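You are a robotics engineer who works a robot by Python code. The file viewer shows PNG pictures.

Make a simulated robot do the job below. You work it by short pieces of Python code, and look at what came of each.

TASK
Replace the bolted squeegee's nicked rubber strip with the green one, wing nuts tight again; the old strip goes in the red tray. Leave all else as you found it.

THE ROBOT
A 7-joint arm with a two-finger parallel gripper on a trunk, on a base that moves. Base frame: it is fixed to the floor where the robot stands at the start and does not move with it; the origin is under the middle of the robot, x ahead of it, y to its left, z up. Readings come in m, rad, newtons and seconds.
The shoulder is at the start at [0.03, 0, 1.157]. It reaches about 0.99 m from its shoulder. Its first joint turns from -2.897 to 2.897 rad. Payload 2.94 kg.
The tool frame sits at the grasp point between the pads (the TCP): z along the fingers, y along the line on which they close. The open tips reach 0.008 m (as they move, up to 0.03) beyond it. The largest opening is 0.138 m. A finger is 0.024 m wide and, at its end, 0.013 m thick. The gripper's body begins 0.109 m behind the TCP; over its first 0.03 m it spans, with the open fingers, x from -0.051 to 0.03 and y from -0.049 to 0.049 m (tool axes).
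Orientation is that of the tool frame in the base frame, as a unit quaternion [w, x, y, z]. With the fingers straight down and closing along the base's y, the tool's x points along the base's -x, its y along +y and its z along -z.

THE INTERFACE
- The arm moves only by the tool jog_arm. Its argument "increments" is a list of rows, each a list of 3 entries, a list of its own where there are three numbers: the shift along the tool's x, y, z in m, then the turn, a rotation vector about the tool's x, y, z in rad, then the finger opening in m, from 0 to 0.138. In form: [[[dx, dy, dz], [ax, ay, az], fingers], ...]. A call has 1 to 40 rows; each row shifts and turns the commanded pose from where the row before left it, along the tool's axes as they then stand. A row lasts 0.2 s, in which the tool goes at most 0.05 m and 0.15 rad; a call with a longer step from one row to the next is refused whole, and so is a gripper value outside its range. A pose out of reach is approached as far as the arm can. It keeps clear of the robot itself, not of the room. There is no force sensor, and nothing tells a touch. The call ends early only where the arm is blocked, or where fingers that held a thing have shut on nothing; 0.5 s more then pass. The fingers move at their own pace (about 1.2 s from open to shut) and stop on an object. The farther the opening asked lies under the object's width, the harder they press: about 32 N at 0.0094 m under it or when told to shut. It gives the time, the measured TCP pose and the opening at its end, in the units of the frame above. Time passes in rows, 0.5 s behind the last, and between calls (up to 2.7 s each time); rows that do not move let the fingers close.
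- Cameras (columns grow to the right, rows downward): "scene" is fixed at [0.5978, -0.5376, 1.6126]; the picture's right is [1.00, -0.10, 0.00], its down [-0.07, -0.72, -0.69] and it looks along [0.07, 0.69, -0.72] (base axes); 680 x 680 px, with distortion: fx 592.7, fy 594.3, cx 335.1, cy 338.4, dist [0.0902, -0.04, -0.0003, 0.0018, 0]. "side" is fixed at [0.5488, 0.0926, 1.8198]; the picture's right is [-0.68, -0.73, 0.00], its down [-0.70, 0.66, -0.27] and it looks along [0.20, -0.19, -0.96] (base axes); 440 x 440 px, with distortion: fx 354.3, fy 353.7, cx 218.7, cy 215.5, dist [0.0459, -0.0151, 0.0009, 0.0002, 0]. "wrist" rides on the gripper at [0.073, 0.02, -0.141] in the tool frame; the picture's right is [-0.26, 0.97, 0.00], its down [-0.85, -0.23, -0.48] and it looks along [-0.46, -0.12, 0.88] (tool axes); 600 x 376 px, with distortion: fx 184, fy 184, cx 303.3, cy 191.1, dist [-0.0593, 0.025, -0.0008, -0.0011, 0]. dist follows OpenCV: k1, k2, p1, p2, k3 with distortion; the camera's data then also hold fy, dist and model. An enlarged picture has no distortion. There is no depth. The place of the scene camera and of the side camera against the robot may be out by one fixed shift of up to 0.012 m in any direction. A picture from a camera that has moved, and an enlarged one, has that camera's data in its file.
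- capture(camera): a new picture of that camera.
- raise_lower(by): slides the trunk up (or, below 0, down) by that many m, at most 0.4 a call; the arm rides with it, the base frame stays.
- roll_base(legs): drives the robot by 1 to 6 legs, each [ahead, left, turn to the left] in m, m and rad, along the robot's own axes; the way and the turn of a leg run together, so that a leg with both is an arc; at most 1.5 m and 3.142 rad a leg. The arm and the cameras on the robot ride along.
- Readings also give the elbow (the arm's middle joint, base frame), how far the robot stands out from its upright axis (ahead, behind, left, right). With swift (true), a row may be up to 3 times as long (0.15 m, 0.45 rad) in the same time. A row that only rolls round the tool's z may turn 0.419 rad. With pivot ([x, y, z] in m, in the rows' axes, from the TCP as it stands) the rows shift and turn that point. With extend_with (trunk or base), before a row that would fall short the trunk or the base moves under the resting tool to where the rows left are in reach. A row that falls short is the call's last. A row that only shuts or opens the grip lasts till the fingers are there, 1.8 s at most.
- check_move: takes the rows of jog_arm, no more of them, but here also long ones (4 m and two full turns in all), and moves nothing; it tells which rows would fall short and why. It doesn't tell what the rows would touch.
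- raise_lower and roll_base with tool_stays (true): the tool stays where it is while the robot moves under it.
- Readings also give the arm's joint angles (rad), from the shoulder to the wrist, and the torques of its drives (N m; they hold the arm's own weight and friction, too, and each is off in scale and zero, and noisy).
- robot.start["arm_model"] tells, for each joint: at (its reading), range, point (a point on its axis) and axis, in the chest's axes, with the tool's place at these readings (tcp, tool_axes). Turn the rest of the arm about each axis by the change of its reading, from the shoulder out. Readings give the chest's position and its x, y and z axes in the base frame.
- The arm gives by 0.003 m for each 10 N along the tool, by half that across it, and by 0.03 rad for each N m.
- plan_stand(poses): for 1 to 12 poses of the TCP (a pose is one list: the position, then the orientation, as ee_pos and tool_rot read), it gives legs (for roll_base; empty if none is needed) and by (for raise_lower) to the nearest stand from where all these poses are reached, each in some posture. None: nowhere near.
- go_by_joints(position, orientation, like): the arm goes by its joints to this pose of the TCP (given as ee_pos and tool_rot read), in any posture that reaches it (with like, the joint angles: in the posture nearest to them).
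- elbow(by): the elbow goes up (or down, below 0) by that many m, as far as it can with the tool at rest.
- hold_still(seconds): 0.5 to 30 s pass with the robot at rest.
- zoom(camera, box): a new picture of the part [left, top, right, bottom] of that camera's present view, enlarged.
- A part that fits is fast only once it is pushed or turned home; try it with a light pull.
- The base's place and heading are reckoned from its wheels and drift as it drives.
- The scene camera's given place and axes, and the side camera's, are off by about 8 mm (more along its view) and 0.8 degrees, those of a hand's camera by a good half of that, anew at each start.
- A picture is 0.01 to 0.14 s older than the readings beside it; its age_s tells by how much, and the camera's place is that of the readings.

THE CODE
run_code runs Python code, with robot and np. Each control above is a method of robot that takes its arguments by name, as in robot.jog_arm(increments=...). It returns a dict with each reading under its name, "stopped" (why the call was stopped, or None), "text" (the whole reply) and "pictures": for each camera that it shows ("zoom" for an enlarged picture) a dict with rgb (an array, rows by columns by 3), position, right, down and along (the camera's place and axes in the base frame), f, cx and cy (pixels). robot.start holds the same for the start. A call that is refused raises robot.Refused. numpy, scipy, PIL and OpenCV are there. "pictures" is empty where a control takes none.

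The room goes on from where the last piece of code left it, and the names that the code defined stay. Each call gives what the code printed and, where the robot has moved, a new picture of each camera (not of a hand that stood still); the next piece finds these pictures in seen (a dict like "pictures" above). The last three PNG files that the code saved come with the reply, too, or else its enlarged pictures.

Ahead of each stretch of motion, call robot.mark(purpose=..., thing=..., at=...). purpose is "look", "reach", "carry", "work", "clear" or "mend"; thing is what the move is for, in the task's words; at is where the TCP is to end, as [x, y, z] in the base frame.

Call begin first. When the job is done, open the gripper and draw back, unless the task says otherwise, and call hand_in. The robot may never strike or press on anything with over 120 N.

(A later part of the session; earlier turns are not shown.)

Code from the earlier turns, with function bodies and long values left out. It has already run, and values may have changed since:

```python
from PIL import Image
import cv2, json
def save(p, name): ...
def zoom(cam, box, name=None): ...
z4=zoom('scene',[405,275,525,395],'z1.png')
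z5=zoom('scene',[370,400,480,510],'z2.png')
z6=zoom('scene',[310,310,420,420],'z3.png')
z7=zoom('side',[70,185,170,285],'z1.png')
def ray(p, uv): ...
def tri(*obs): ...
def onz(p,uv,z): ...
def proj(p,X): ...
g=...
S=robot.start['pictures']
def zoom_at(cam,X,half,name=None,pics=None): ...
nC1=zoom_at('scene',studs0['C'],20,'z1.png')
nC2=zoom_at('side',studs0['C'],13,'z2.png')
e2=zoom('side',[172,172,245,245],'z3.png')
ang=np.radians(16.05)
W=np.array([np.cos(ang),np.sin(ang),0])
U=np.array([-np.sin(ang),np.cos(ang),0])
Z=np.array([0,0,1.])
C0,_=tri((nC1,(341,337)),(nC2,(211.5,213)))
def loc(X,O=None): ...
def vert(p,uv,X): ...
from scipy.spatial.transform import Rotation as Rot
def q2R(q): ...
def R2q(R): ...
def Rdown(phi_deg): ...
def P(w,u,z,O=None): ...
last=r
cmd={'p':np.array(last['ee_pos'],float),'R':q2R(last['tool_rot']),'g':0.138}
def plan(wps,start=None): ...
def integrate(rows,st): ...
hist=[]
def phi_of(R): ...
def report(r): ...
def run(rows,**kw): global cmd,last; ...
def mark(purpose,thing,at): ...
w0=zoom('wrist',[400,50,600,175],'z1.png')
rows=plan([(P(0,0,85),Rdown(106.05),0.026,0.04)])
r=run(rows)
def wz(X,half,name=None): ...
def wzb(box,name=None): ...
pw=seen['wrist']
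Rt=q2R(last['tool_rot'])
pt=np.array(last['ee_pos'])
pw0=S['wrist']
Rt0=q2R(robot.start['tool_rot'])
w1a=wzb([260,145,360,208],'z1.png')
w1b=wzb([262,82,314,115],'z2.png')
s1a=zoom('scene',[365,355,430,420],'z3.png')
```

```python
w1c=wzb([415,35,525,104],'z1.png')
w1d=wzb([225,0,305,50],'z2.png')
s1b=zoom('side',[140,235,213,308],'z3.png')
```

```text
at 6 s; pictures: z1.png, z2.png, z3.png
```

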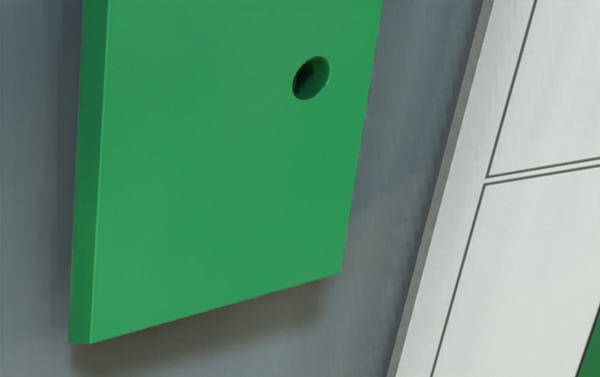

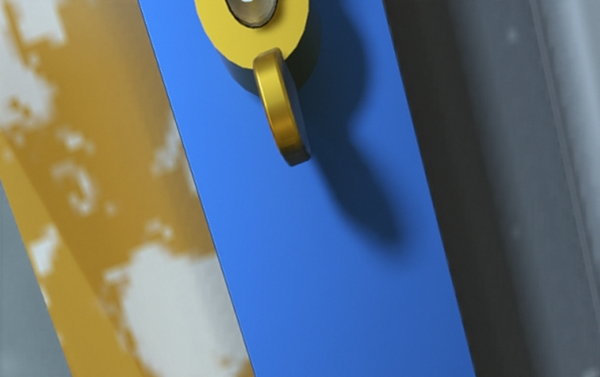

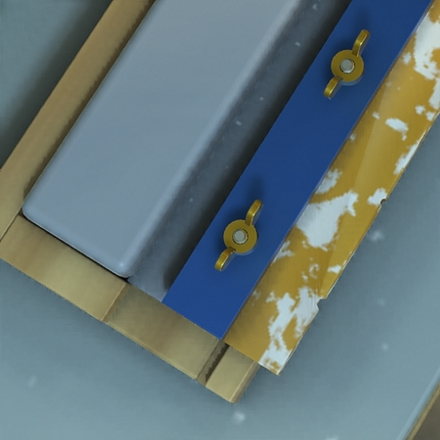

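```python
from scipy.optimize import least_squares
def orth(M):
    u,_,vt=np.linalg.svd(M);return u@vt
def camR(p): return orth(np.stack([p['right'],p['down'],p['along']],1))
HC_t=np.array([0.073,0.0197,-0.141]);HC_R=orth(np.array([[-0.261,0.9654,0],[-0.8495,-0.2297,-0.475],[-0.4585,-0.1238,0.880]]).T)
def nrm(p,uv): return np.array([(uv[0]-p['cx'])/p['f'],(uv[1]-p['cy'])/p['f']])
PAR={} # name:(prior,sigma)
def par(n,v,s): 
    v=np.atleast_1d(np.array(v,float)); PAR[n]=(v,np.broadcast_to(np.array(s,float),v.shape).copy())
par('hc',np.zeros(6),[.003]*3+[.006]*3);par('scene',np.zeros(6),[.015]*3+[.015]*3);par('side',np.zeros(6),[.015]*3+[.015]*3)
par('O',C0,.03);par('yaw',ang,.03);par('sp',0.085,0.001);par('bw',0.015,.002);par('be',.04,.003);par('bh',.012,.003)
par('G',[0.8951,0.1495,0.8839],.03);par('gyaw',ang,.03);par('sf',.041,.003);par('sb',.012,.003);par('bt',0.008,.001)
par('padw',0.012,0.001);par('tip',0.03,0.004);par('padl',0.028,0.01);par('pady',0,0.0007)
POSES={}
def addpose(n,p,R,sp=0.0006,sr=0.003): POSES[n]=(np.array(p),np.array(R)); par('e_'+n,np.zeros(6),[sp]*3+[sr]*3)
def toolpose(v,n):
    p,R=POSES[n];e=v['e_'+n];return p+e[:3],Rot.from_rotvec(e[3:]).as_matrix()@R
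def hcam(v): return HC_t+v['hc'][:3],Rot.from_rotvec(v['hc'][3:]).as_matrix()@HC_R
def campose(v,c):
    if c in('scene','side'): return S[c]['position']+v[c][:3],Rot.from_rotvec(v[c][3:]).as_matrix()@camR(S[c])
    p,R=toolpose(v,c);t,Rc=hcam(v);return p+R@t,R@Rc
def sq(v,w,u,z,o='O',y='yaw'):
    a=v[y][0];return v[o]+np.array([w*np.cos(a)-u*np.sin(a),w*np.sin(a)+u*np.cos(a),z])
def point(v,n):
    s=v['sp'][0];e=v['be'][0]
    if n[0]=='stud': return sq(v,0,s*'CBA'.index(n[1]),0)
    if n[0]=='bar': return sq(v,n[1]*v['bw'][0],s+n[2]*(s+e),-v['bh'][0])
    if n[0]=='old': return sq(v,-v['sf'][0],s+n[1]*(s+e),-v['bh'][0]-v['bt'][0])
    if n[0]=='gh': return sq(v,0,s*('CBA'.index(n[1])-1),0,'G','gyaw')
    if n[0]=='gc': return sq(v,v['sb'][0] if n[1]>0 else -v['sf'][0],n[2]*(s+e),0,'G','gyaw')
    if n[0]=='pad':
        _,pose,gap,sx,sy,top=n;p,R=toolpose(v,pose)
        return p+R@np.array([sx*v['padw'][0],sy*(gap/2+v['pady'][0]),v['tip'][0]-top*v['padl'][0]])
    if n[0]=='free': return v[n[1]]
    if n[0]=='fn': return n[1](v)
OBS=[]
def ob(c,p,uv,n,s=1.0): OBS.append((c,nrm(p,uv),n,s/p['f']))
def solve(verbose=True):
    global V
    names=list(PAR);x0=np.concatenate([PAR[n][0] for n in names]);sg=np.concatenate([PAR[n][1] for n in names])
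    def unpack(y):
        x=x0+y*sg;v={};i=0
        for n in names: k=len(PAR[n][0]);v[n]=x[i:i+k];i+=k
        return v
    def res(y):
        v=unpack(y);out=[y];cache={}
        for c,m,n,s in OBS:
            if c not in cache: cache[c]=campose(v,c)
            o,R=cache[c];X=R.T@(point(v,n)-o);out.append((X[:2]/X[2]-m)/s)
        return np.concatenate(out)
    sol=least_squares(res,np.zeros(len(x0)),method='lm');V=unpack(sol.x)
    sd=np.sqrt(np.diag(np.linalg.inv(sol.jac.T@sol.jac)))*sg
    rr=sol.fun[len(x0):].reshape(-1,2);print('rms',np.sqrt((rr**2).mean()))
    for o,e in zip(OBS,rr):
        if np.abs(e).max()>2.2: print('  big',o[0],o[2],e)
    i=0
    for n in names:
        k=len(PAR[n][0])
        if verbose is True or n in verbose: print(n,np.round(V[n]*1000,2),'+-',np.round(sd[i:i+k]*1000,2))
        i+=k
    print('O loc',loc(V['O']),'yaw',np.degrees(V['yaw']))
addpose('p0',*w0['ee'])
addpose('p1',(cmd['p']+np.array(last['ee_pos']))/2,orth(cmd['R']+q2R(last['tool_rot'])))
ob('scene',nC1,(341,337),('stud','C'),2);ob('side',nC2,(211.5,213),('stud','C'),2)
ob('scene',z6,(394,485),('stud','B'));ob('scene',z6,(258,244),('stud','A'))
ob('side',s1b,(347,65),('stud','B'));ob('side',s1b,(240,236),('stud','A'))
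ob('scene',z5,(197,400),('bar',-1,-1));ob('scene',z5,(316,356),('bar',1,-1));ob('scene',z6,(147,187),('bar',-1,1));ob('scene',z6,(251,156),('bar',1,1))
ob('side',e2,(332,230),('bar',-1,-1),1.5);ob('side',e2,(275,198),('bar',1,-1));ob('side',s1b,(162,301),('bar',1,1));ob('side',s1b,(220,339),('bar',-1,1),1.5)
ob('scene',z5,(81,465),('old',-1),2);ob('scene',z6,(52,240),('old',1),2)
for k,n in [('hA',('gh','A')),('hB',('gh','B')),('hC',('gh','C')),('c(+y,-x)',('gc',-1,1)),('c(+y,+x)',('gc',1,1)),('c(-y,-x)',('gc',-1,-1)),('c(-y,+x)',('gc',1,-1))]:
    ob('scene',z4,g[k][0],n);ob('side',z7,g[k][1],n,3 if n[1]==-1 else 1)
for uv,k in zip([(192,240),(351,199),(523,152)],'CBA'): ob('p0',w0,uv,('stud',k),1.5)
ob('p0',w0,(108,230),('bar',-1,-1));ob('p0',w0,(107,278),('bar',1,-1));ob('p0',w0,(590,100),('bar',-1,1));ob('p0',w0,(566,159),('bar',1,1))
ob('p1',w1a,(283,155),('stud','C'));ob('p1',w1b,(289.5,203),('stud','B'),1.5);ob('p1',w1a,(265,299),('bar',-1,-1))
ob('p1',w1c,(311,78),('gh','C'));ob('p1',w1c,(90,343),('gc',-1,-1));ob('p1',w1c,(340,272),('gc',1,-1))
gp=0.0259
ob('p1',w1a,(164,145),('pad','p1',gp,1,-1,0),2);ob('p1',w1a,(209,273),('pad','p1',gp,-1,-1,0),2);ob('p1',w1a,(321,102),('pad','p1',gp,1,1,0),2)
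ob('p1',w1a,(137,236),('pad','p1',gp,1,-1,1),3);ob('p1',w1a,(346,185),('pad','p1',gp,1,1,1),3)
ob('scene',s1a,(382,400),('pad','p1',gp,1,1,0),3);ob('scene',s1a,(466,535),('pad','p1',gp,-1,1,0),3);ob('scene',s1a,(411,231),('pad','p1',gp,1,1,1),3);ob('scene',s1a,(498,368),('pad','p1',gp,-1,1,1),3);ob('scene',s1a,(280,599),('pad','p1',gp,-1,-1,0),4)
solve()
```

```text
rms 0.656136940195772
  big p1 ('pad', 'p1', 0.0259, 1, -1, 1) [2.2798 0.2916]
  big p1 ('pad', 'p1', 0.0259, 1, 1, 1) [-2.2498  0.8282]
hc [-2.67 -1.23  1.57 -3.37  7.56  5.52] +- [0.69 0.5  2.34 2.53 3.41 3.38]
scene [ 5.39 -9.37  6.3  -4.47  5.79 -8.38] +- [2.88 2.15 4.3  3.3  3.08 3.74]
side [  2.16 -17.9    8.79   4.43  -0.33   0.37] +- [5.35 4.62 4.25 4.76 5.93 3.74]
O [739.19 -82.23 919.31] +- [0.61 0.61 2.52]
yaw [275.21] +- [3.63]
sp [85.25] +- [0.34]
bw [14.88] +- [0.12]
be [40.04] +- [0.19]
bh [12.36] +- [0.26]
G [902.01 136.11 883.  ] +- [1.41 1.29 2.77]
gyaw [275.03] +- [3.86]
sf [42.26] +- [0.27]
sb [11.9] +- [0.21]
bt [9.48] +- [0.53]
padw [12.24] +- [0.16]
tip [28.35] +- [2.41]
padl [34.65] +- [0.52]
pady [0.66] +- [0.15]
e_p0 [ 0.04  0.14  0.14  0.61 -0.55  1.07] +- [0.57 0.58 0.58 2.4  2.79 2.23]
e_p1 [-0.06 -0.08 -0.16  1.8   2.44 -1.26] +- [0.57 0.58 0.58 2.6  2.65 2.36]
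O loc [ -0.1 -15.3   4.5] yaw [15.7684]
at 6 s; pictures: none, as the robot has not moved
```

```python
C0=V['O'].copy();ang=V['yaw'][0]
W=np.array([np.cos(ang),np.sin(ang),0]);U=np.array([-np.sin(ang),np.cos(ang),0]);PH=90+np.degrees(ang)
TIP=V['tip'][0]*1000
def scene_pic(c='scene',p=None):
    p=dict(p or S[c]);o,R=campose(V,c);p.update(position=o,right=R[:,0],down=R[:,1],along=R[:,2]);return p
def sz(X,half,name=None,c='scene'): return scene_pic(c,zoom_at(c,X,half,name,pics={c:scene_pic(c)}))
def wrist_pic(p,tp=None):
    p=dict(p);tp=tp or (cmd['p'],cmd['R']);t,Rc=hcam(V);R=tp[1]@Rc;p.update(position=tp[0]+tp[1]@t,right=R[:,0],down=R[:,1],along=R[:,2]);p['cmd']=dict(cmd);return p
def wz(X,half,name=None): return wrist_pic(zoom_at('wrist',X,half,name,pics={'wrist':wrist_pic(S['wrist'])}))
def wzb(box,name=None): return wrist_pic(zoom('wrist',box,name))
mark('reach','wing nut',P(0,0,TIP-9))
r=run(plan([(P(0,0,TIP+20),Rdown(PH),None,0.018),(P(0,0,TIP+0),None,None,0.012)]))
w2a=wz(P(0,0,0),40,'z1.png');w2b=wz(P(0,85,0),40,'z2.png');s2=sz(P(0,0,10),30,'z3.png')
```

```text
t 7.2 stopped None | loc [-0.1 -0.1 26.1] phi 106.01 gap 0.0259 | meas-cmd mm [-0.1 -0.1 -2.3] mrad [-0.8  4.4  4.2]
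   q [-0.314  0.379 -0.237  2.142  0.147  0.641  1.536] tau [-0.6, -13.36, -0.88, -5.06, -0.14, -0.07, 0.18]
at 7 s; pictures: scene, wrist, side, z1.png, z2.png, z3.png
```

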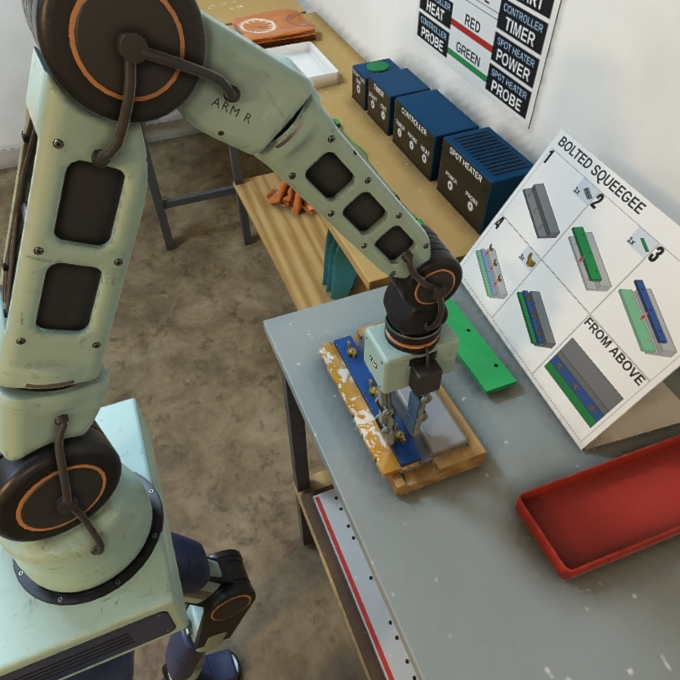

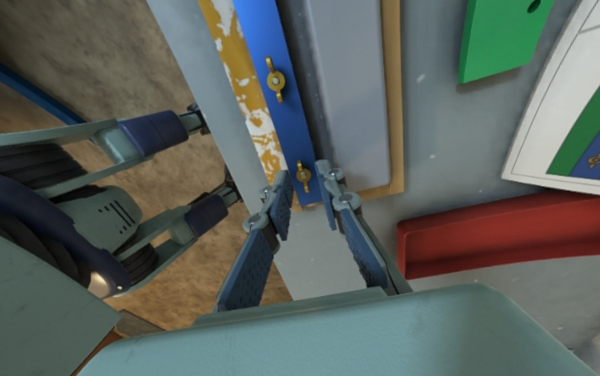

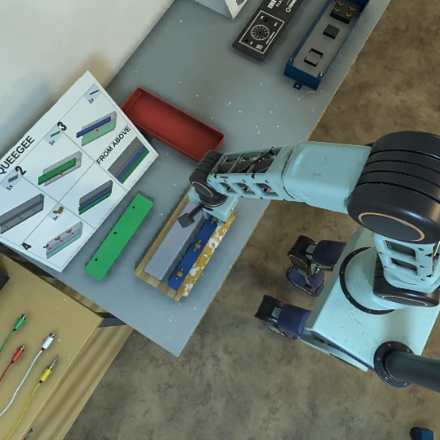

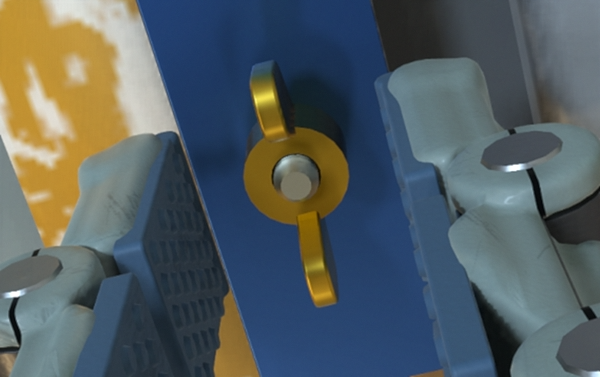

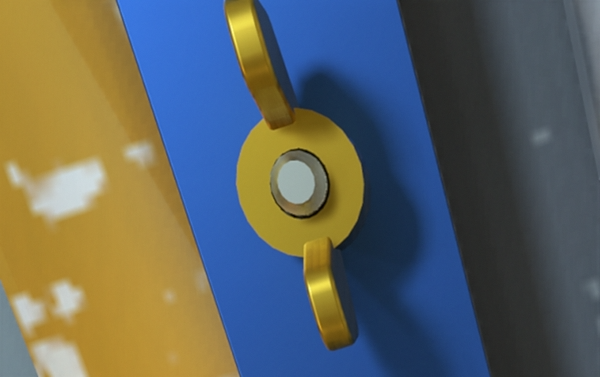

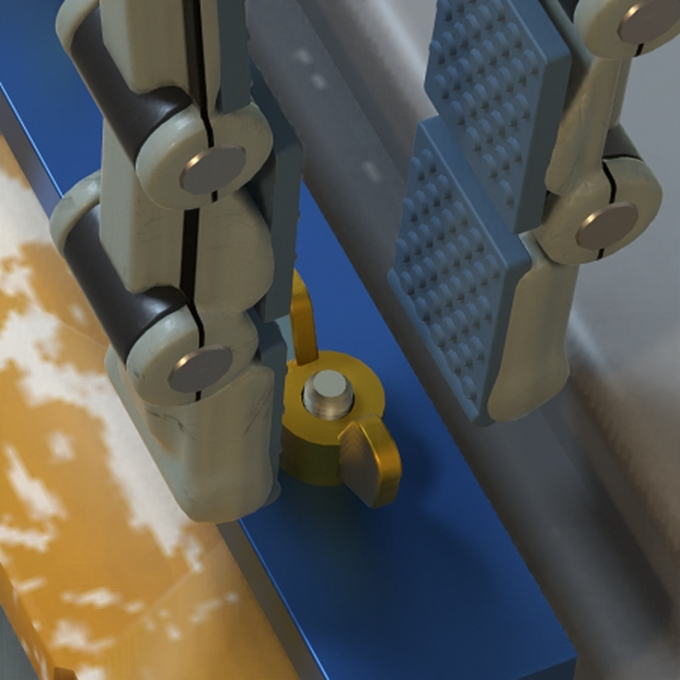

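```python
AM=robot.start['arm_model']
def fk(r):
    T=np.eye(4)
    for q,q0,pt,ax in zip(r['joint angles'],AM['at'],AM['point'],AM['axis']):
        ax=np.array(ax)/np.linalg.norm(ax);Rj=Rot.from_rotvec(ax*(q-q0)).as_matrix();M=np.eye(4);M[:3,:3]=Rj;M[:3,3]=pt-Rj@np.array(pt);T=T@M
    Rc=orth(np.array(r['chest axes']).T)
    return np.array(r['chest position'])+Rc@(T[:3,:3]@AM['tcp']+T[:3,3]),Rc@T[:3,:3]@orth(np.array(AM['tool_axes']).T)
for c,h in hist:
    p,R=fk(h);print('fk-cmd',loc(p,c['p']),Rot.from_matrix(R@c['R'].T).as_rotvec()*1000,h['chest position'],h['trunk travel left (down, up)'])
for i in range(3):
    rr=robot.capture(camera='wrist');print(rr.get('ee_pos'),rr['pictures']['wrist']['position'], loc(rr['pictures']['wrist']['position']-cmd['R']@HC_t,cmd['p']))
addpose('p2',cmd['p'],cmd['R'],0.002,0.004)
ob('p2',w2a,(296,186),('stud','C'));ob('p2',w2b,(296,183),('stud','B'),1.2)
ob('scene',s2,(386,271),('pad','p2',gp,1,1,0),3);ob('scene',s2,(475,430),('pad','p2',gp,-1,1,0),3);ob('scene',s2,(417,119),('pad','p2',gp,1,1,1),3);ob('scene',s2,(509,271),('pad','p2',gp,-1,1,1),3);ob('scene',s2,(282,500),('pad','p2',gp,-1,-1,0),4)
w2c=wzb([440,15,550,84],'z1.png');w2d=wzb([280,165,410,246],'z2.png')
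```

```text
fk-cmd [-0.5  0.4 -0.8] [-2.392   3.2225 -4.2627] [0.3436, -0.2354, 1.158] [-0.377, 0.076]
fk-cmd [ 0.  -0.5 -1. ] [-1.1059  5.3289  2.6516] [0.3436, -0.2353, 1.158] [-0.377, 0.076]
None [ 0.7392 -0.0082  1.0868] [ 0.4 -1.8 -1.9]
None [ 0.7392 -0.0082  1.0868] [ 0.4 -1.8 -1.9]
None [ 0.7392 -0.0082  1.0868] [ 0.4 -1.8 -1.9]
at 7 s; pictures: z1.png, z2.png
```

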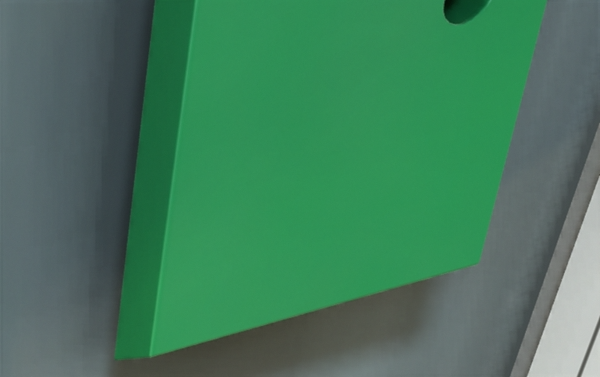

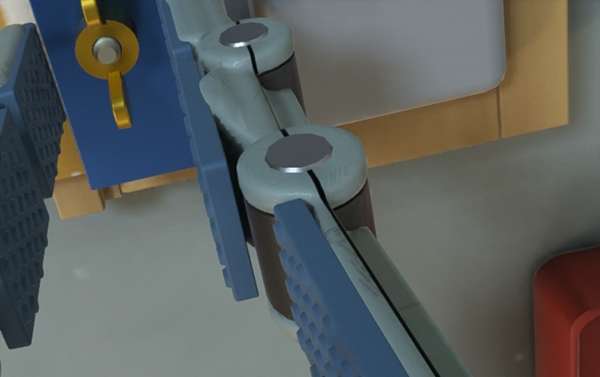

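```python
ob('p2',w2c,(150,357),('gc',-1,-1));ob('p2',w2c,(479,262),('gc',1,-1));ob('p2',w2d,(92,189.5),('bar',-1,-1))
def meas(r):
    p,R=fk(r);return (p+np.array(r['ee_pos']))/2,orth(2*R+q2R(r['tool_rot']))
addpose('p2',*meas(last),0.0007,0.002);addpose('p1',*meas(hist[0][1]),0.0007,0.002)
solve()
def intool(n,X):
    p,R=toolpose(V,n);return np.round(R.T@(X-p)*1000,2)
print('stud in tool',intool('p2',V['O']),'tip',V['tip'])
```

```text
rms 0.7114437217343869
  big p1 ('pad', 'p1', 0.0259, 1, 1, 0) [2.3851 0.0699]
  big p1 ('pad', 'p1', 0.0259, 1, -1, 1) [ 2.4841 -0.1034]
hc [-2.82 -1.59  1.69 -4.47  8.71  4.25] +- [0.59 0.45 2.34 2.31 2.97 3.2 ]
scene [ 4.81 -8.86  8.58 -6.95  6.54 -8.8 ] +- [2.54 2.09 4.07 2.96 2.56 3.37]
side [  0.25 -16.32   8.33   2.96  -1.66   0.33] +- [5.03 4.42 4.15 4.55 5.52 3.39]
O [738.71 -82.19 918.34] +- [0.49 0.5  2.46]
yaw [275.64] +- [3.28]
sp [85.36] +- [0.32]
bw [14.9] +- [0.11]
be [40.09] +- [0.18]
bh [12.48] +- [0.24]
G [901.9  136.33 881.55] +- [1.25 1.13 2.63]
gyaw [275.82] +- [3.5]
sf [42.41] +- [0.25]
sb [11.9] +- [0.2]
bt [9.45] +- [0.53]
padw [12.32] +- [0.13]
tip [28.21] +- [2.4]
padl [34.22] +- [0.42]
pady [0.68] +- [0.13]
e_p0 [-0.01  0.07  0.02 -0.93 -0.54  0.61] +- [0.57 0.57 0.58 2.29 2.76 1.92]
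e_p1 [-0.23  0.01 -0.41  0.47  1.12 -0.52] +- [0.49 0.5  0.52 1.74 1.58 1.41]
e_p2 [ 0.22 -0.03  0.35  1.48  0.04  0.32] +- [0.48 0.48 0.51 1.81 1.61 1.41]
O loc [-0.5  0.2 -1. ] yaw [15.7932]
stud in tool [ 0.55 -0.47 28.02] tip [0.0282]
at 7 s; pictures: none, as the robot has not moved
```

```python
def rel(dx=0,dy=0,dz=0): return cmd['p']+cmd['R']@np.array([dx,dy,dz])/1000
def grip(g): return [[[0,0,0],[0,0,0],g]]
r=run(plan([(rel(0.55,-0.47,8.8),None,None,0.005)])+grip(0.0))
w3a=wzb([264,153,344,203],'z1.png');w3b=wz(P(0,85,0),40,'z2.png');s3=sz(P(0,0,10),30,'z3.png')
```

```text
t 8.6 stopped None | loc [ 0.8 -0.1 19.6] phi 105.53 gap 0.014 | meas-cmd mm [ 1.3 -0.6  0. ] mrad [ 2.   4.  -4.2]
   q [-0.316  0.396 -0.234  2.147  0.155  0.62   1.541] tau [-0.85, -13.29, -0.93, -5.43, -0.07, -0.03, 0.21]
at 9 s; pictures: scene, wrist, side, z1.png, z2.png, z3.png
```

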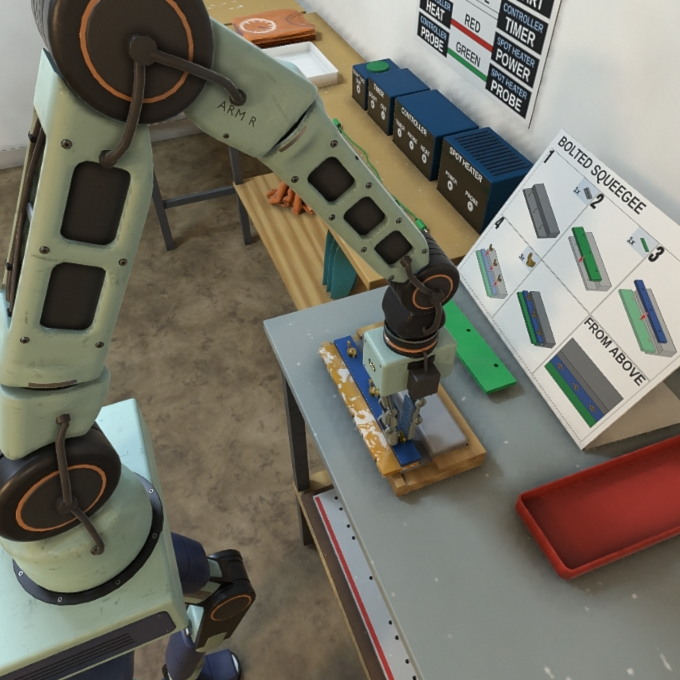

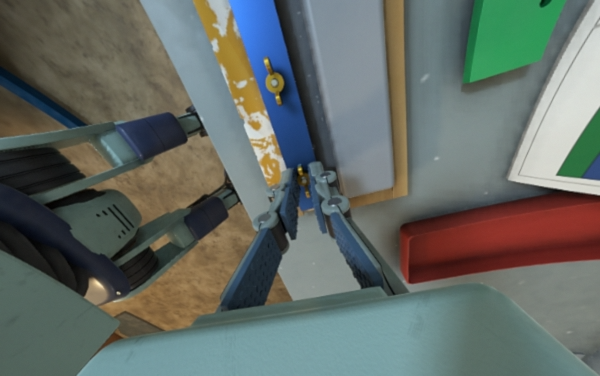

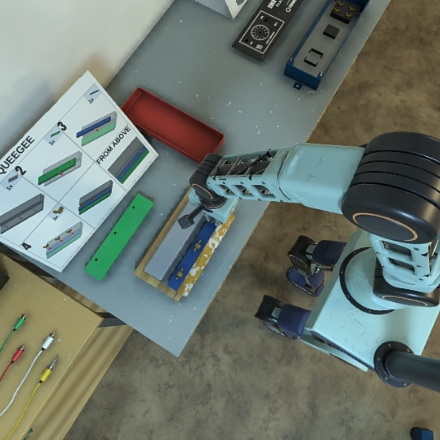

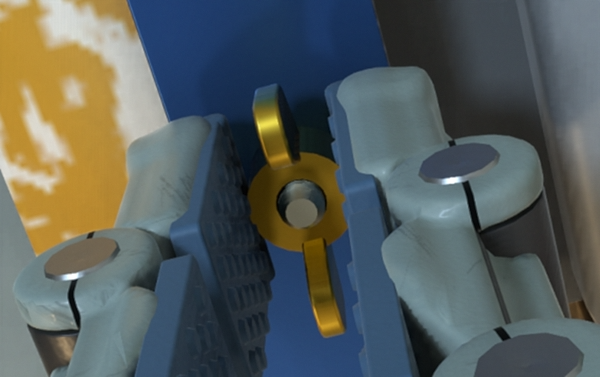

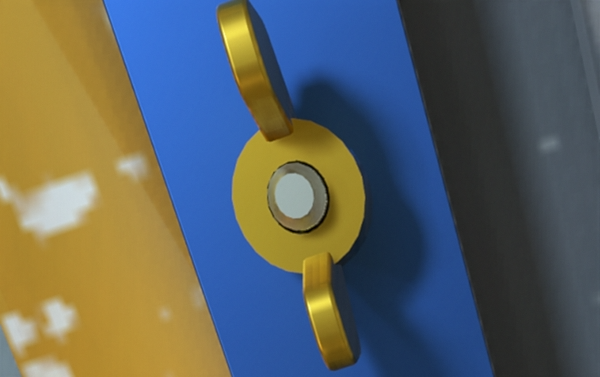

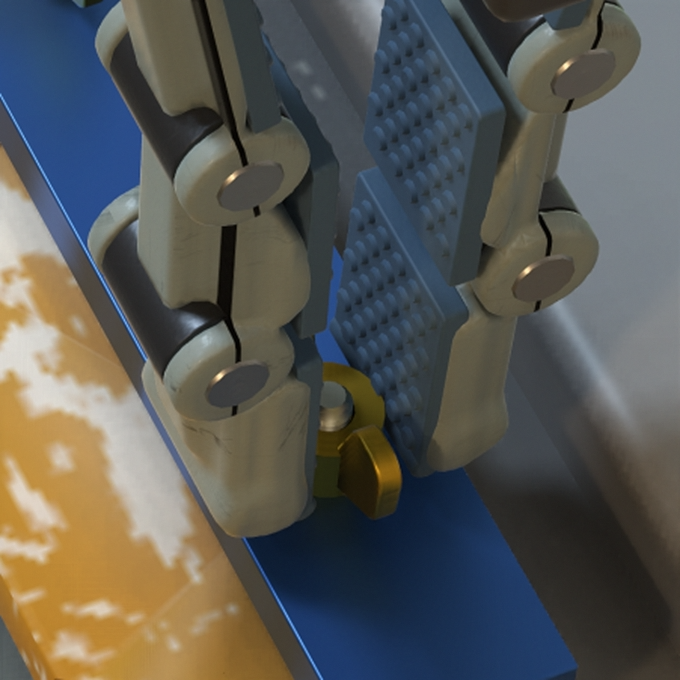

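```python
addpose('p3',*meas(last),0.0007,0.002)
ob('p3',w3a,(301.5,213.5),('stud','C'));ob('p3',w3b,(294,196),('stud','B'),1.2)
solve(['O']);print(intool('p3',V['O']))
def turn(deg,dz_mm=0,step=0.3,g=None,first=None):
    # deg>0 anticlockwise from above; dz_mm>0 up
    a=np.radians(deg);g=cmd['g'] if g is None else g;parts=[]
    if first: parts=[np.sign(a)*f for f in first]
    rest=a-sum(parts);n=int(np.ceil(abs(rest)/step));parts+=[rest/n]*n
    return [[[0,0,float(-dz_mm/1000*x/a)],[0,0,float(-x)],g] for x in parts]
print(robot.check_move(increments=turn(360))['text'])
mark('work','wing nut',cmd['p'])
r=run(turn(180,0.8,first=[0.1,0.15,0.2]))
w4a=wzb([264,153,344,203],'z1.png');s4=sz(P(0,0,10),30,'z3.png')
```

```text
rms 0.7008574430398742
  big p1 ('pad', 'p1', 0.0259, 1, 1, 0) [2.4039 0.0466]
  big p1 ('pad', 'p1', 0.0259, 1, -1, 1) [ 2.5028 -0.0815]
O [738.91 -82.28 918.45] +- [0.41 0.42 2.43]
O loc [-0.3  0.  -0.9] yaw [15.7831]
[-1.01 -0.17 19.87]
would fall short: row 20, 21 (row 20: joint 7 at its end (1 is at the shoulder); short by 0.0 m and 0.175 rad; another posture of the arm reaches the last pose; with extend_with the robot looks for a place from which the rows are in reach)
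t 11.4 stopped None | loc [ 1.1 -0.1 18.8] phi 285.85 gap 0.014 | meas-cmd mm [ 1.6 -0.6 -1.6] mrad [-1.6 -1.2  1.4]
   q [ 0.307  0.424  0.482  2.15  -0.332  0.637 -1.173] tau [-1.15, -12.65, 3.12, -5.73, 0.19, -0.34, 0.13]
at 11 s; pictures: scene, wrist, side, z1.png, z3.png
```

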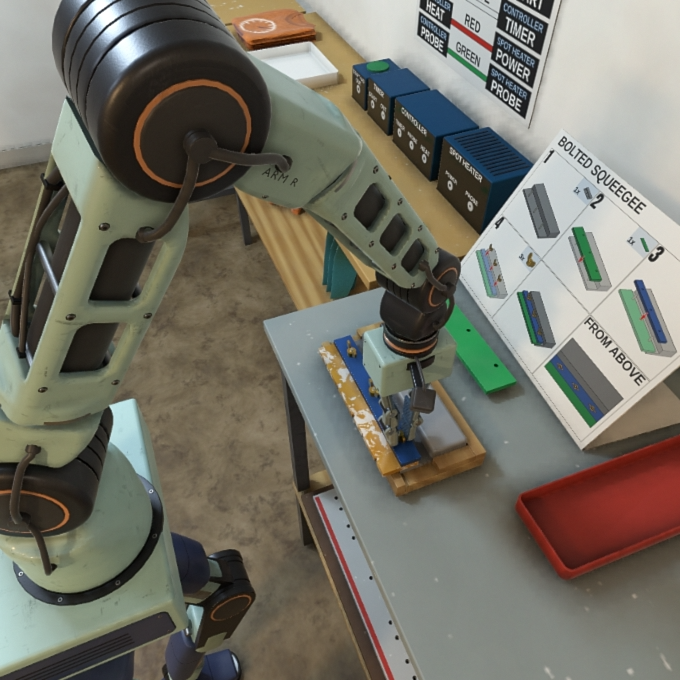

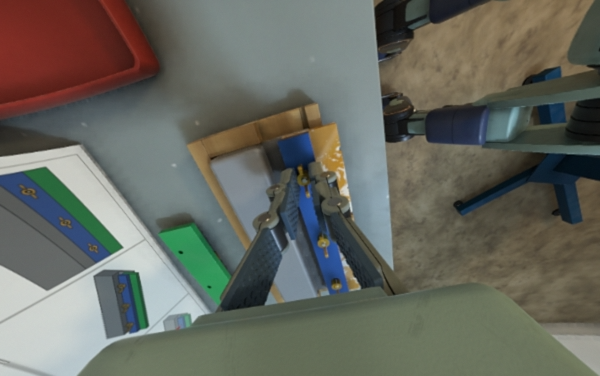

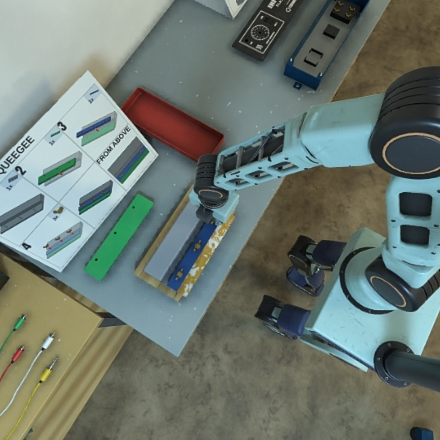

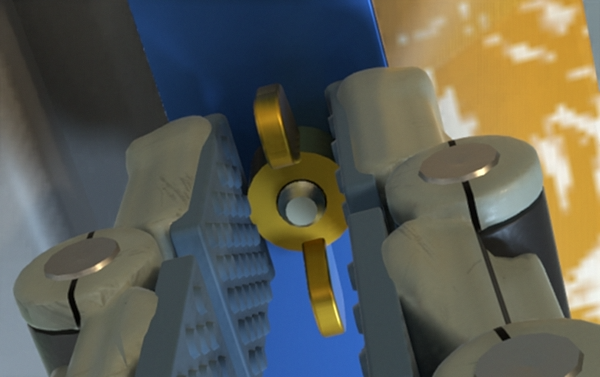

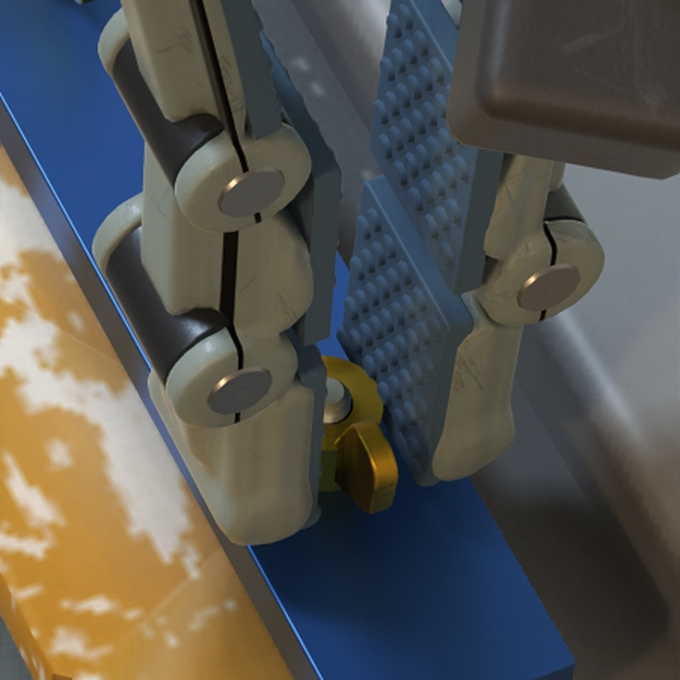

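```python
def gray(p): return cv2.cvtColor(p['rgb'].astype(np.uint8),cv2.COLOR_RGB2GRAY).astype(np.float32)
def match(a,b,box,srch=25):
    A=gray(a);B=gray(b);x0,y0,x1,y1=box;H,Wd=B.shape
    X0=max(0,x0-srch);Y0=max(0,y0-srch)
    m=cv2.matchTemplate(B[Y0:min(H,y1+srch),X0:min(Wd,x1+srch)],A[y0:y1,x0:x1],cv2.TM_CCOEFF_NORMED)
    j,i=np.unravel_index(m.argmax(),m.shape)
    def sub(a,b,c): return 0.5*(a-c)/(a-2*b+c)
    dx=sub(*m[j,i-1:i+2]) if 0<i<m.shape[1]-1 else 0;dy=sub(*m[j-1:j+2,i]) if 0<j<m.shape[0]-1 else 0
    return np.round([X0+i+dx-x0,Y0+j+dy-y0,m.max()],2)
print(s3['cx'],s4['cx'],s3['cy'],s4['cy'],s3['f'])
print('strip',match(s3,s4,(30,400,160,580)),'bar',match(s3,s4,(520,600,620,675)),'ledge',match(s3,s4,(290,55,335,100)),'wing',match(s3,s4,(350,460,405,525)))
print('px per mm up',proj(s4,P(0,0,1))-proj(s4,P(0,0,0)),'per u',proj(s4,P(0,1,0))-proj(s4,P(0,0,0)),'per w',proj(s4,P(1,0,0))-proj(s4,P(0,0,0)))
print('wrist px per mm up',proj(w4a,P(0,0,1))-proj(w4a,P(0,0,0)))
im=np.hstack([cv2.resize(w['rgb'][140:270,235:365],None,fx=4,fy=4,interpolation=cv2.INTER_CUBIC) for w in (w3a,w4a)]);Image.fromarray(im).save('z1.png')
p,R=fk(last);print(loc(p,cmd['p']),last['elbow'])
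s4b=zoom('scene',[370,400,480,510],'z2.png')
print('frame',match(z5,s4b,(100,500,300,610)),match(z5,s4b,(560,300,670,400)),'strip',match(z5,s4b,(30,340,150,440)))
```

```text
-395.3 -395.3 -672.4 -672.4 6740.6
strip [-1.72 -4.19  0.99] bar [-1.87 -4.39  0.98] ledge [-1.72 -3.25  0.95] wing [-3.9  -5.75  0.99]
px per mm up [[ 0.5888 -4.5821]] per u [[-3.55   -6.2442]] per w [[ 7.2517 -2.5363]]
wrist px per mm up [[0.0266 3.2538]]
[ 1.3  0.  -1. ] [0.5499, -0.2172, 1.4712]
frame [-0.01  0.01  1.  ] [-0.06 -0.03  0.95] strip [-1.16 -2.2   0.99]
at 11 s; pictures: z1.png, z2.png
```

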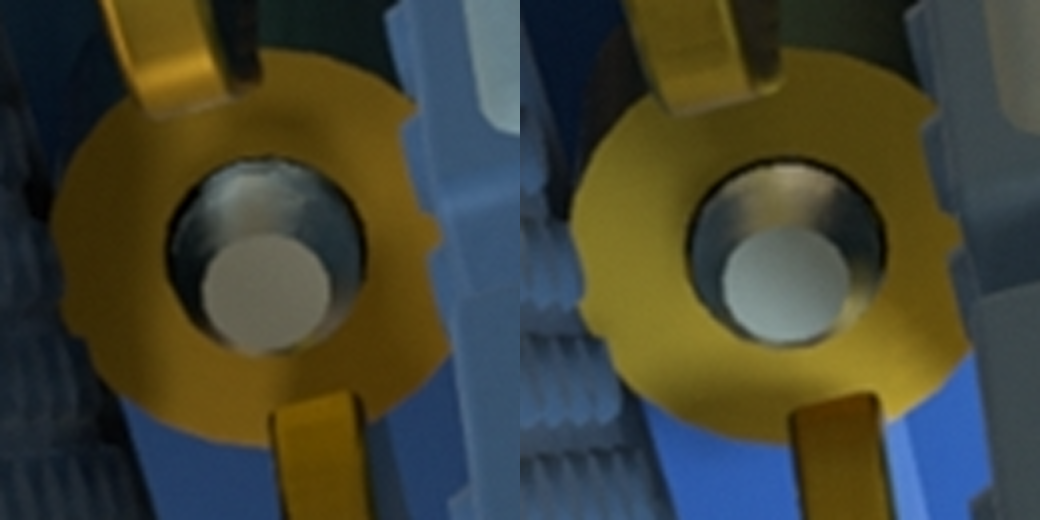

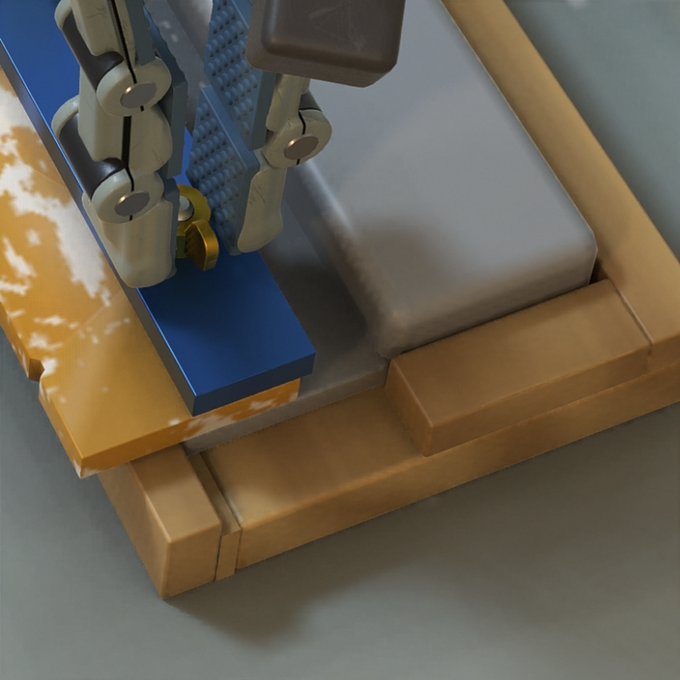

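```python
w4b=wzb([255,105,355,168],'z1.png');w4c=wzb([280,230,380,293],'z2.png');w4d=wzb([140,210,240,273],'z3.png')
```

```text
at 11 s; pictures: z1.png, z2.png, z3.png
```

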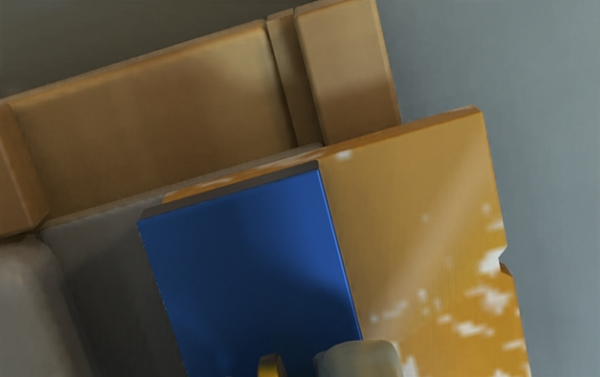

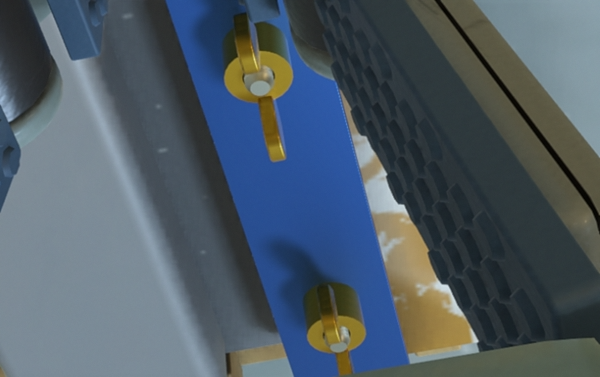

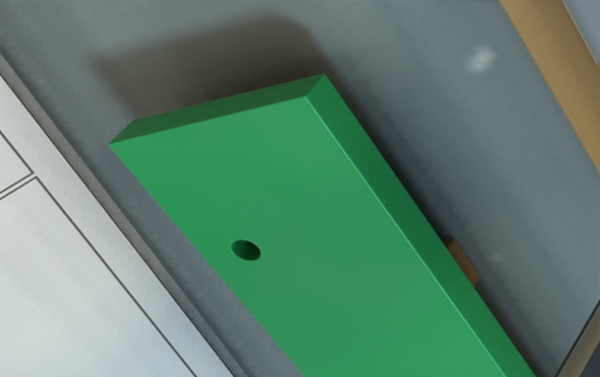

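```python
addpose('p4',*meas(last),0.0007,0.002)
par('sh4',0.00063*U,0.0001)
def sh(n,s): return ('fn',lambda v:point(v,n)+v[s])
ob('p4',w4a,(301.5,211.3),sh(('stud','C'),'sh4'));ob('p4',w4c,(260,88),sh(('stud','B'),'sh4'));ob('p4',w4c,(338,347),sh(('stud','A'),'sh4'))
ob('p4',w4b,(137,220.5),sh(('bar',1,-1),'sh4'));ob('p4',w4b,(318,168),sh(('bar',-1,-1),'sh4'));ob('p4',w4b,(481,111),sh(('old',-1),'sh4'),2)
ob('p4',w4d,(246,250),('gh','C'));ob('p4',w4d,(108,144),('gc',1,-1));ob('p4',w4d,(306,96),('gc',-1,-1))
ob('scene',s3,(330,322),('pad','p3',0.014,1,1,0),5);ob('scene',s3,(420,481),('pad','p3',0.014,-1,1,0),5)
ob('scene',s4,(336,331),('pad','p4',0.014,-1,-1,0),5);ob('scene',s4,(426,490),('pad','p4',0.014,1,-1,0),5)
solve()
print(intool('p3',V['O']),intool('p4',V['O']+V['sh4']))
for n,i in (('p1',0),('p2',1),('p3',2),('p4',3)):
    p,R=toolpose(V,n);print(n,loc(p),loc(p,hist[i][0]['p']),Rot.from_matrix(R@hist[i][0]['R'].T).as_rotvec()*1000)
```

```text
rms 0.6886349676477733
  big p1 ('pad', 'p1', 0.0259, 1, 1, 0) [2.2239 0.2598]
  big p1 ('pad', 'p1', 0.0259, 1, 1, 1) [-2.2957  0.3374]
hc [-3.12 -1.07  1.64 -2.25 10.52  5.8 ] +- [0.45 0.34 2.33 1.31 2.08 3.06]
scene [ 7.34 -9.09  6.68 -5.52  8.36 -7.57] +- [2.11 1.77 3.57 2.   1.68 3.18]
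side [  4.3  -15.53   8.6    2.16   2.37   0.71] +- [4.64 4.38 4.01 4.51 5.06 3.26]
O [739.14 -82.02 918.16] +- [0.35 0.36 2.41]
yaw [276.08] +- [3.1]
sp [85.35] +- [0.3]
bw [14.89] +- [0.09]
be [40.08] +- [0.16]
bh [12.58] +- [0.22]
G [901.71 136.42 881.32] +- [1.11 0.97 2.5 ]
gyaw [275.63] +- [3.29]
sf [42.23] +- [0.22]
sb [11.9] +- [0.17]
bt [9.48] +- [0.5]
padw [12.36] +- [0.12]
tip [28.05] +- [2.38]
padl [34.01] +- [0.4]
pady [0.68] +- [0.12]
e_p0 [ 0.15  0.11  0.19  0.92 -1.15  1.31] +- [0.56 0.57 0.57 1.71 2.71 1.78]
e_p1 [ 0.3   0.03 -0.76  0.45  1.36  1.  ] +- [0.37 0.38 0.42 1.68 1.57 1.23]
e_p2 [0.63 0.06 0.1  1.61 0.36 1.79] +- [0.36 0.36 0.4  1.8  1.59 1.22]
e_p3 [-0.25  0.41 -0.09  0.13  0.02  0.6 ] +- [0.36 0.37 0.43 1.99 1.99 1.55]
e_p4 [-0.9  -0.58  0.45 -0.51 -0.66 -4.33] +- [0.38 0.41 0.45 1.78 1.82 1.25]
sh4 [-0.12  0.61  0.01] +- [0.1 0.1 0.1]
O loc [ 0.   0.2 -1.1] yaw [15.818]
[-1.   -0.09 20.13] [-0.94 -0.08 20.66]
p1 [-0.  14.9 79.2] [-0.1 -0.4 -1.3] [-2.7455  4.7146 -3.0174]
p2 [ 0.6 -0.5 26.8] [ 0.6 -0.5 -1.6] [0.2074 5.2474 4.9555]
p3 [ 0.2  1.2 19. ] [ 0.7  0.7 -0.6] [-0.8329  5.2237 -3.8068]
p4 [-0.1 -0.1 19.5] [ 0.4 -0.6 -0.8] [-2.4437 -2.4261 -1.5044]
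at 11 s; pictures: none, as the robot has not moved
```

```python
print(robot.check_move(increments=turn(125)+turn(-360,step=0.419)+turn(360,step=0.419))['text'])
def run_pivot(rows,pv):
    global last,cmd
    pv=np.array(pv,float)/1000
    r=robot.jog_arm(increments=rows,pivot=[float(x) for x in pv])
    st=dict(cmd);st['p']=cmd['p']+cmd['R']@pv;st=integrate(rows,st);st['p']=st['p']-st['R']@pv
    cmd=st;last=r;hist.append((dict(cmd),{k:v for k,v in r.items() if k!='pictures'}));report(r)
    if r['stopped']: print(r['text'])
    return r
r=run_pivot(turn(90,0.5),[-0.95,0,0])
w5a=wzb([284,166,324,191],'z1.png');s5=sz(P(0,0,10),30,'z3.png')
print(last['elbow'])
print(robot.check_move(increments=turn(-360,step=0.419)+turn(355,step=0.419))['text'])
```

```text
every row is in reach
t 12.9 stopped None | loc [ 1.1  0.6 20.1] phi 15.98 gap 0.014 | meas-cmd mm [ 0.6 -0.9 -0.8] mrad [-1.7  2.3  3.8]
   q [ 0.607  0.536  0.85   2.147 -0.623  0.723 -2.489] tau [-1.35, -11.55, 4.85, -5.86, 0.29, -0.93, 0.05]
[0.5755, -0.2703, 1.4529]
every row is in reach
at 13 s; pictures: scene, wrist, side, z1.png, z3.png
```

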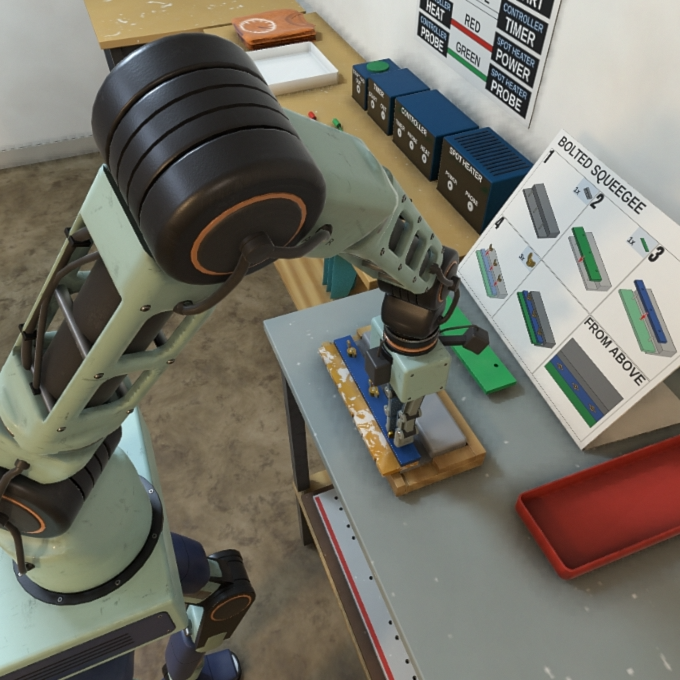

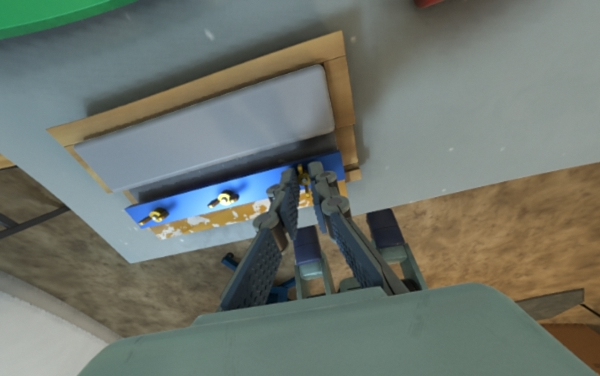

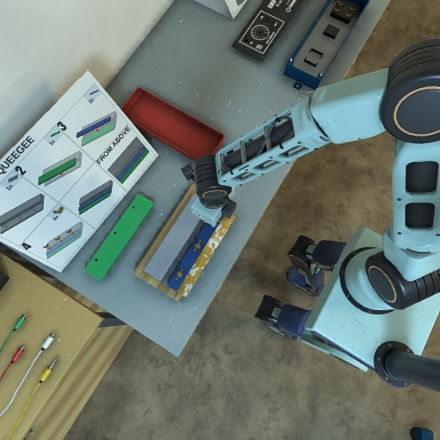

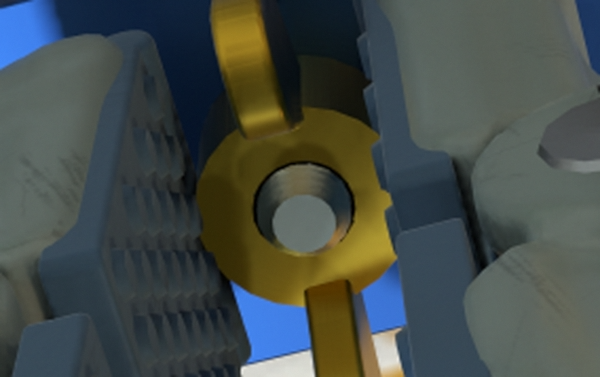

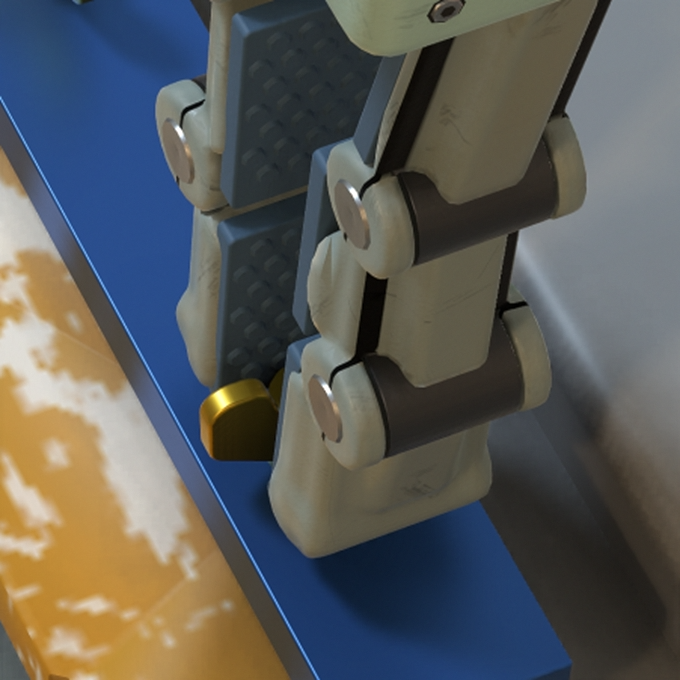

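```python
def rows_turn_to(st,deg,p1,g,n,zbump=0.0,weights=None):
    """turn about vertical by deg while TCP goes to p1; optional lift bump"""
    a=np.radians(deg);wts=np.ones(n) if weights is None else np.array(weights,float);s=np.concatenate([[0],np.cumsum(wts)/wts.sum()]);n=len(wts)
    rows=[];R=st['R'].copy();pos=lambda i: st['p']+(p1-st['p'])*s[i]+Z*zbump/1000*min(1,i/2,(n-i)/2)
    for i in range(n):
        rv=[0,0,float(-a*(s[i+1]-s[i]))]
        rows.append([[float(x) for x in R.T@(pos(i+1)-pos(i))],rv,g]);R=R@Rot.from_rotvec(rv).as_matrix()
    return rows
TW=[0.5,0.8]+[1]*14+[0.8,0.5]
def cycle(xy,zgrip,zend,sign=1,deg=360,back=360,zb=0):
    rows=grip(0.042);st=integrate(rows,cmd)
    a=rows_turn_to(st,-sign*back,P(xy[0],xy[1],zgrip),0.042,int(np.ceil(np.radians(back)/0.4)),zb);rows+=a+grip(0.0);st=integrate(rows,cmd)
    rows+=rows_turn_to(st,sign*deg,P(xy[0],xy[1],zend),0.0,0,weights=TW)
    return rows
h=0.75;xyC=[-0.3,0.9]
r=run(cycle(xyC,18.8+h,18.8+h+1.6,zb=3));h+=1
w6a=wzb([284,166,324,191],'z1.png');s6=sz(P(0,0,10),30,'z3.png')
print(s5['cx'],s6['cx'],s5['cy'],s6['cy'],'strip',match(s5,s6,(30,400,160,580)),'wing',match(s5,s6,(192,372,262,468)),'finger',match(s5,s6,(300,340,540,470)))
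```

```text
t 21.9 stopped None | loc [ 0.6  0.6 19.9] phi 15.87 gap 0.014 | meas-cmd mm [ 0.9 -0.3 -1.3] mrad [-0.5 -4.   1.8]
   q [ 0.607  0.532  0.85   2.152 -0.623  0.717 -2.487] tau [-1.65, -12.64, 5.06, -5.81, 0.2, -0.59, 0.08]
-395.3 -395.3 -672.4 -672.4 strip [ 1.37 -0.36  1.  ] wing [ 1.05 -5.18  0.96] finger [-3.76  3.7   1.  ]
at 22 s; pictures: scene, wrist, side, z1.png, z3.png
```

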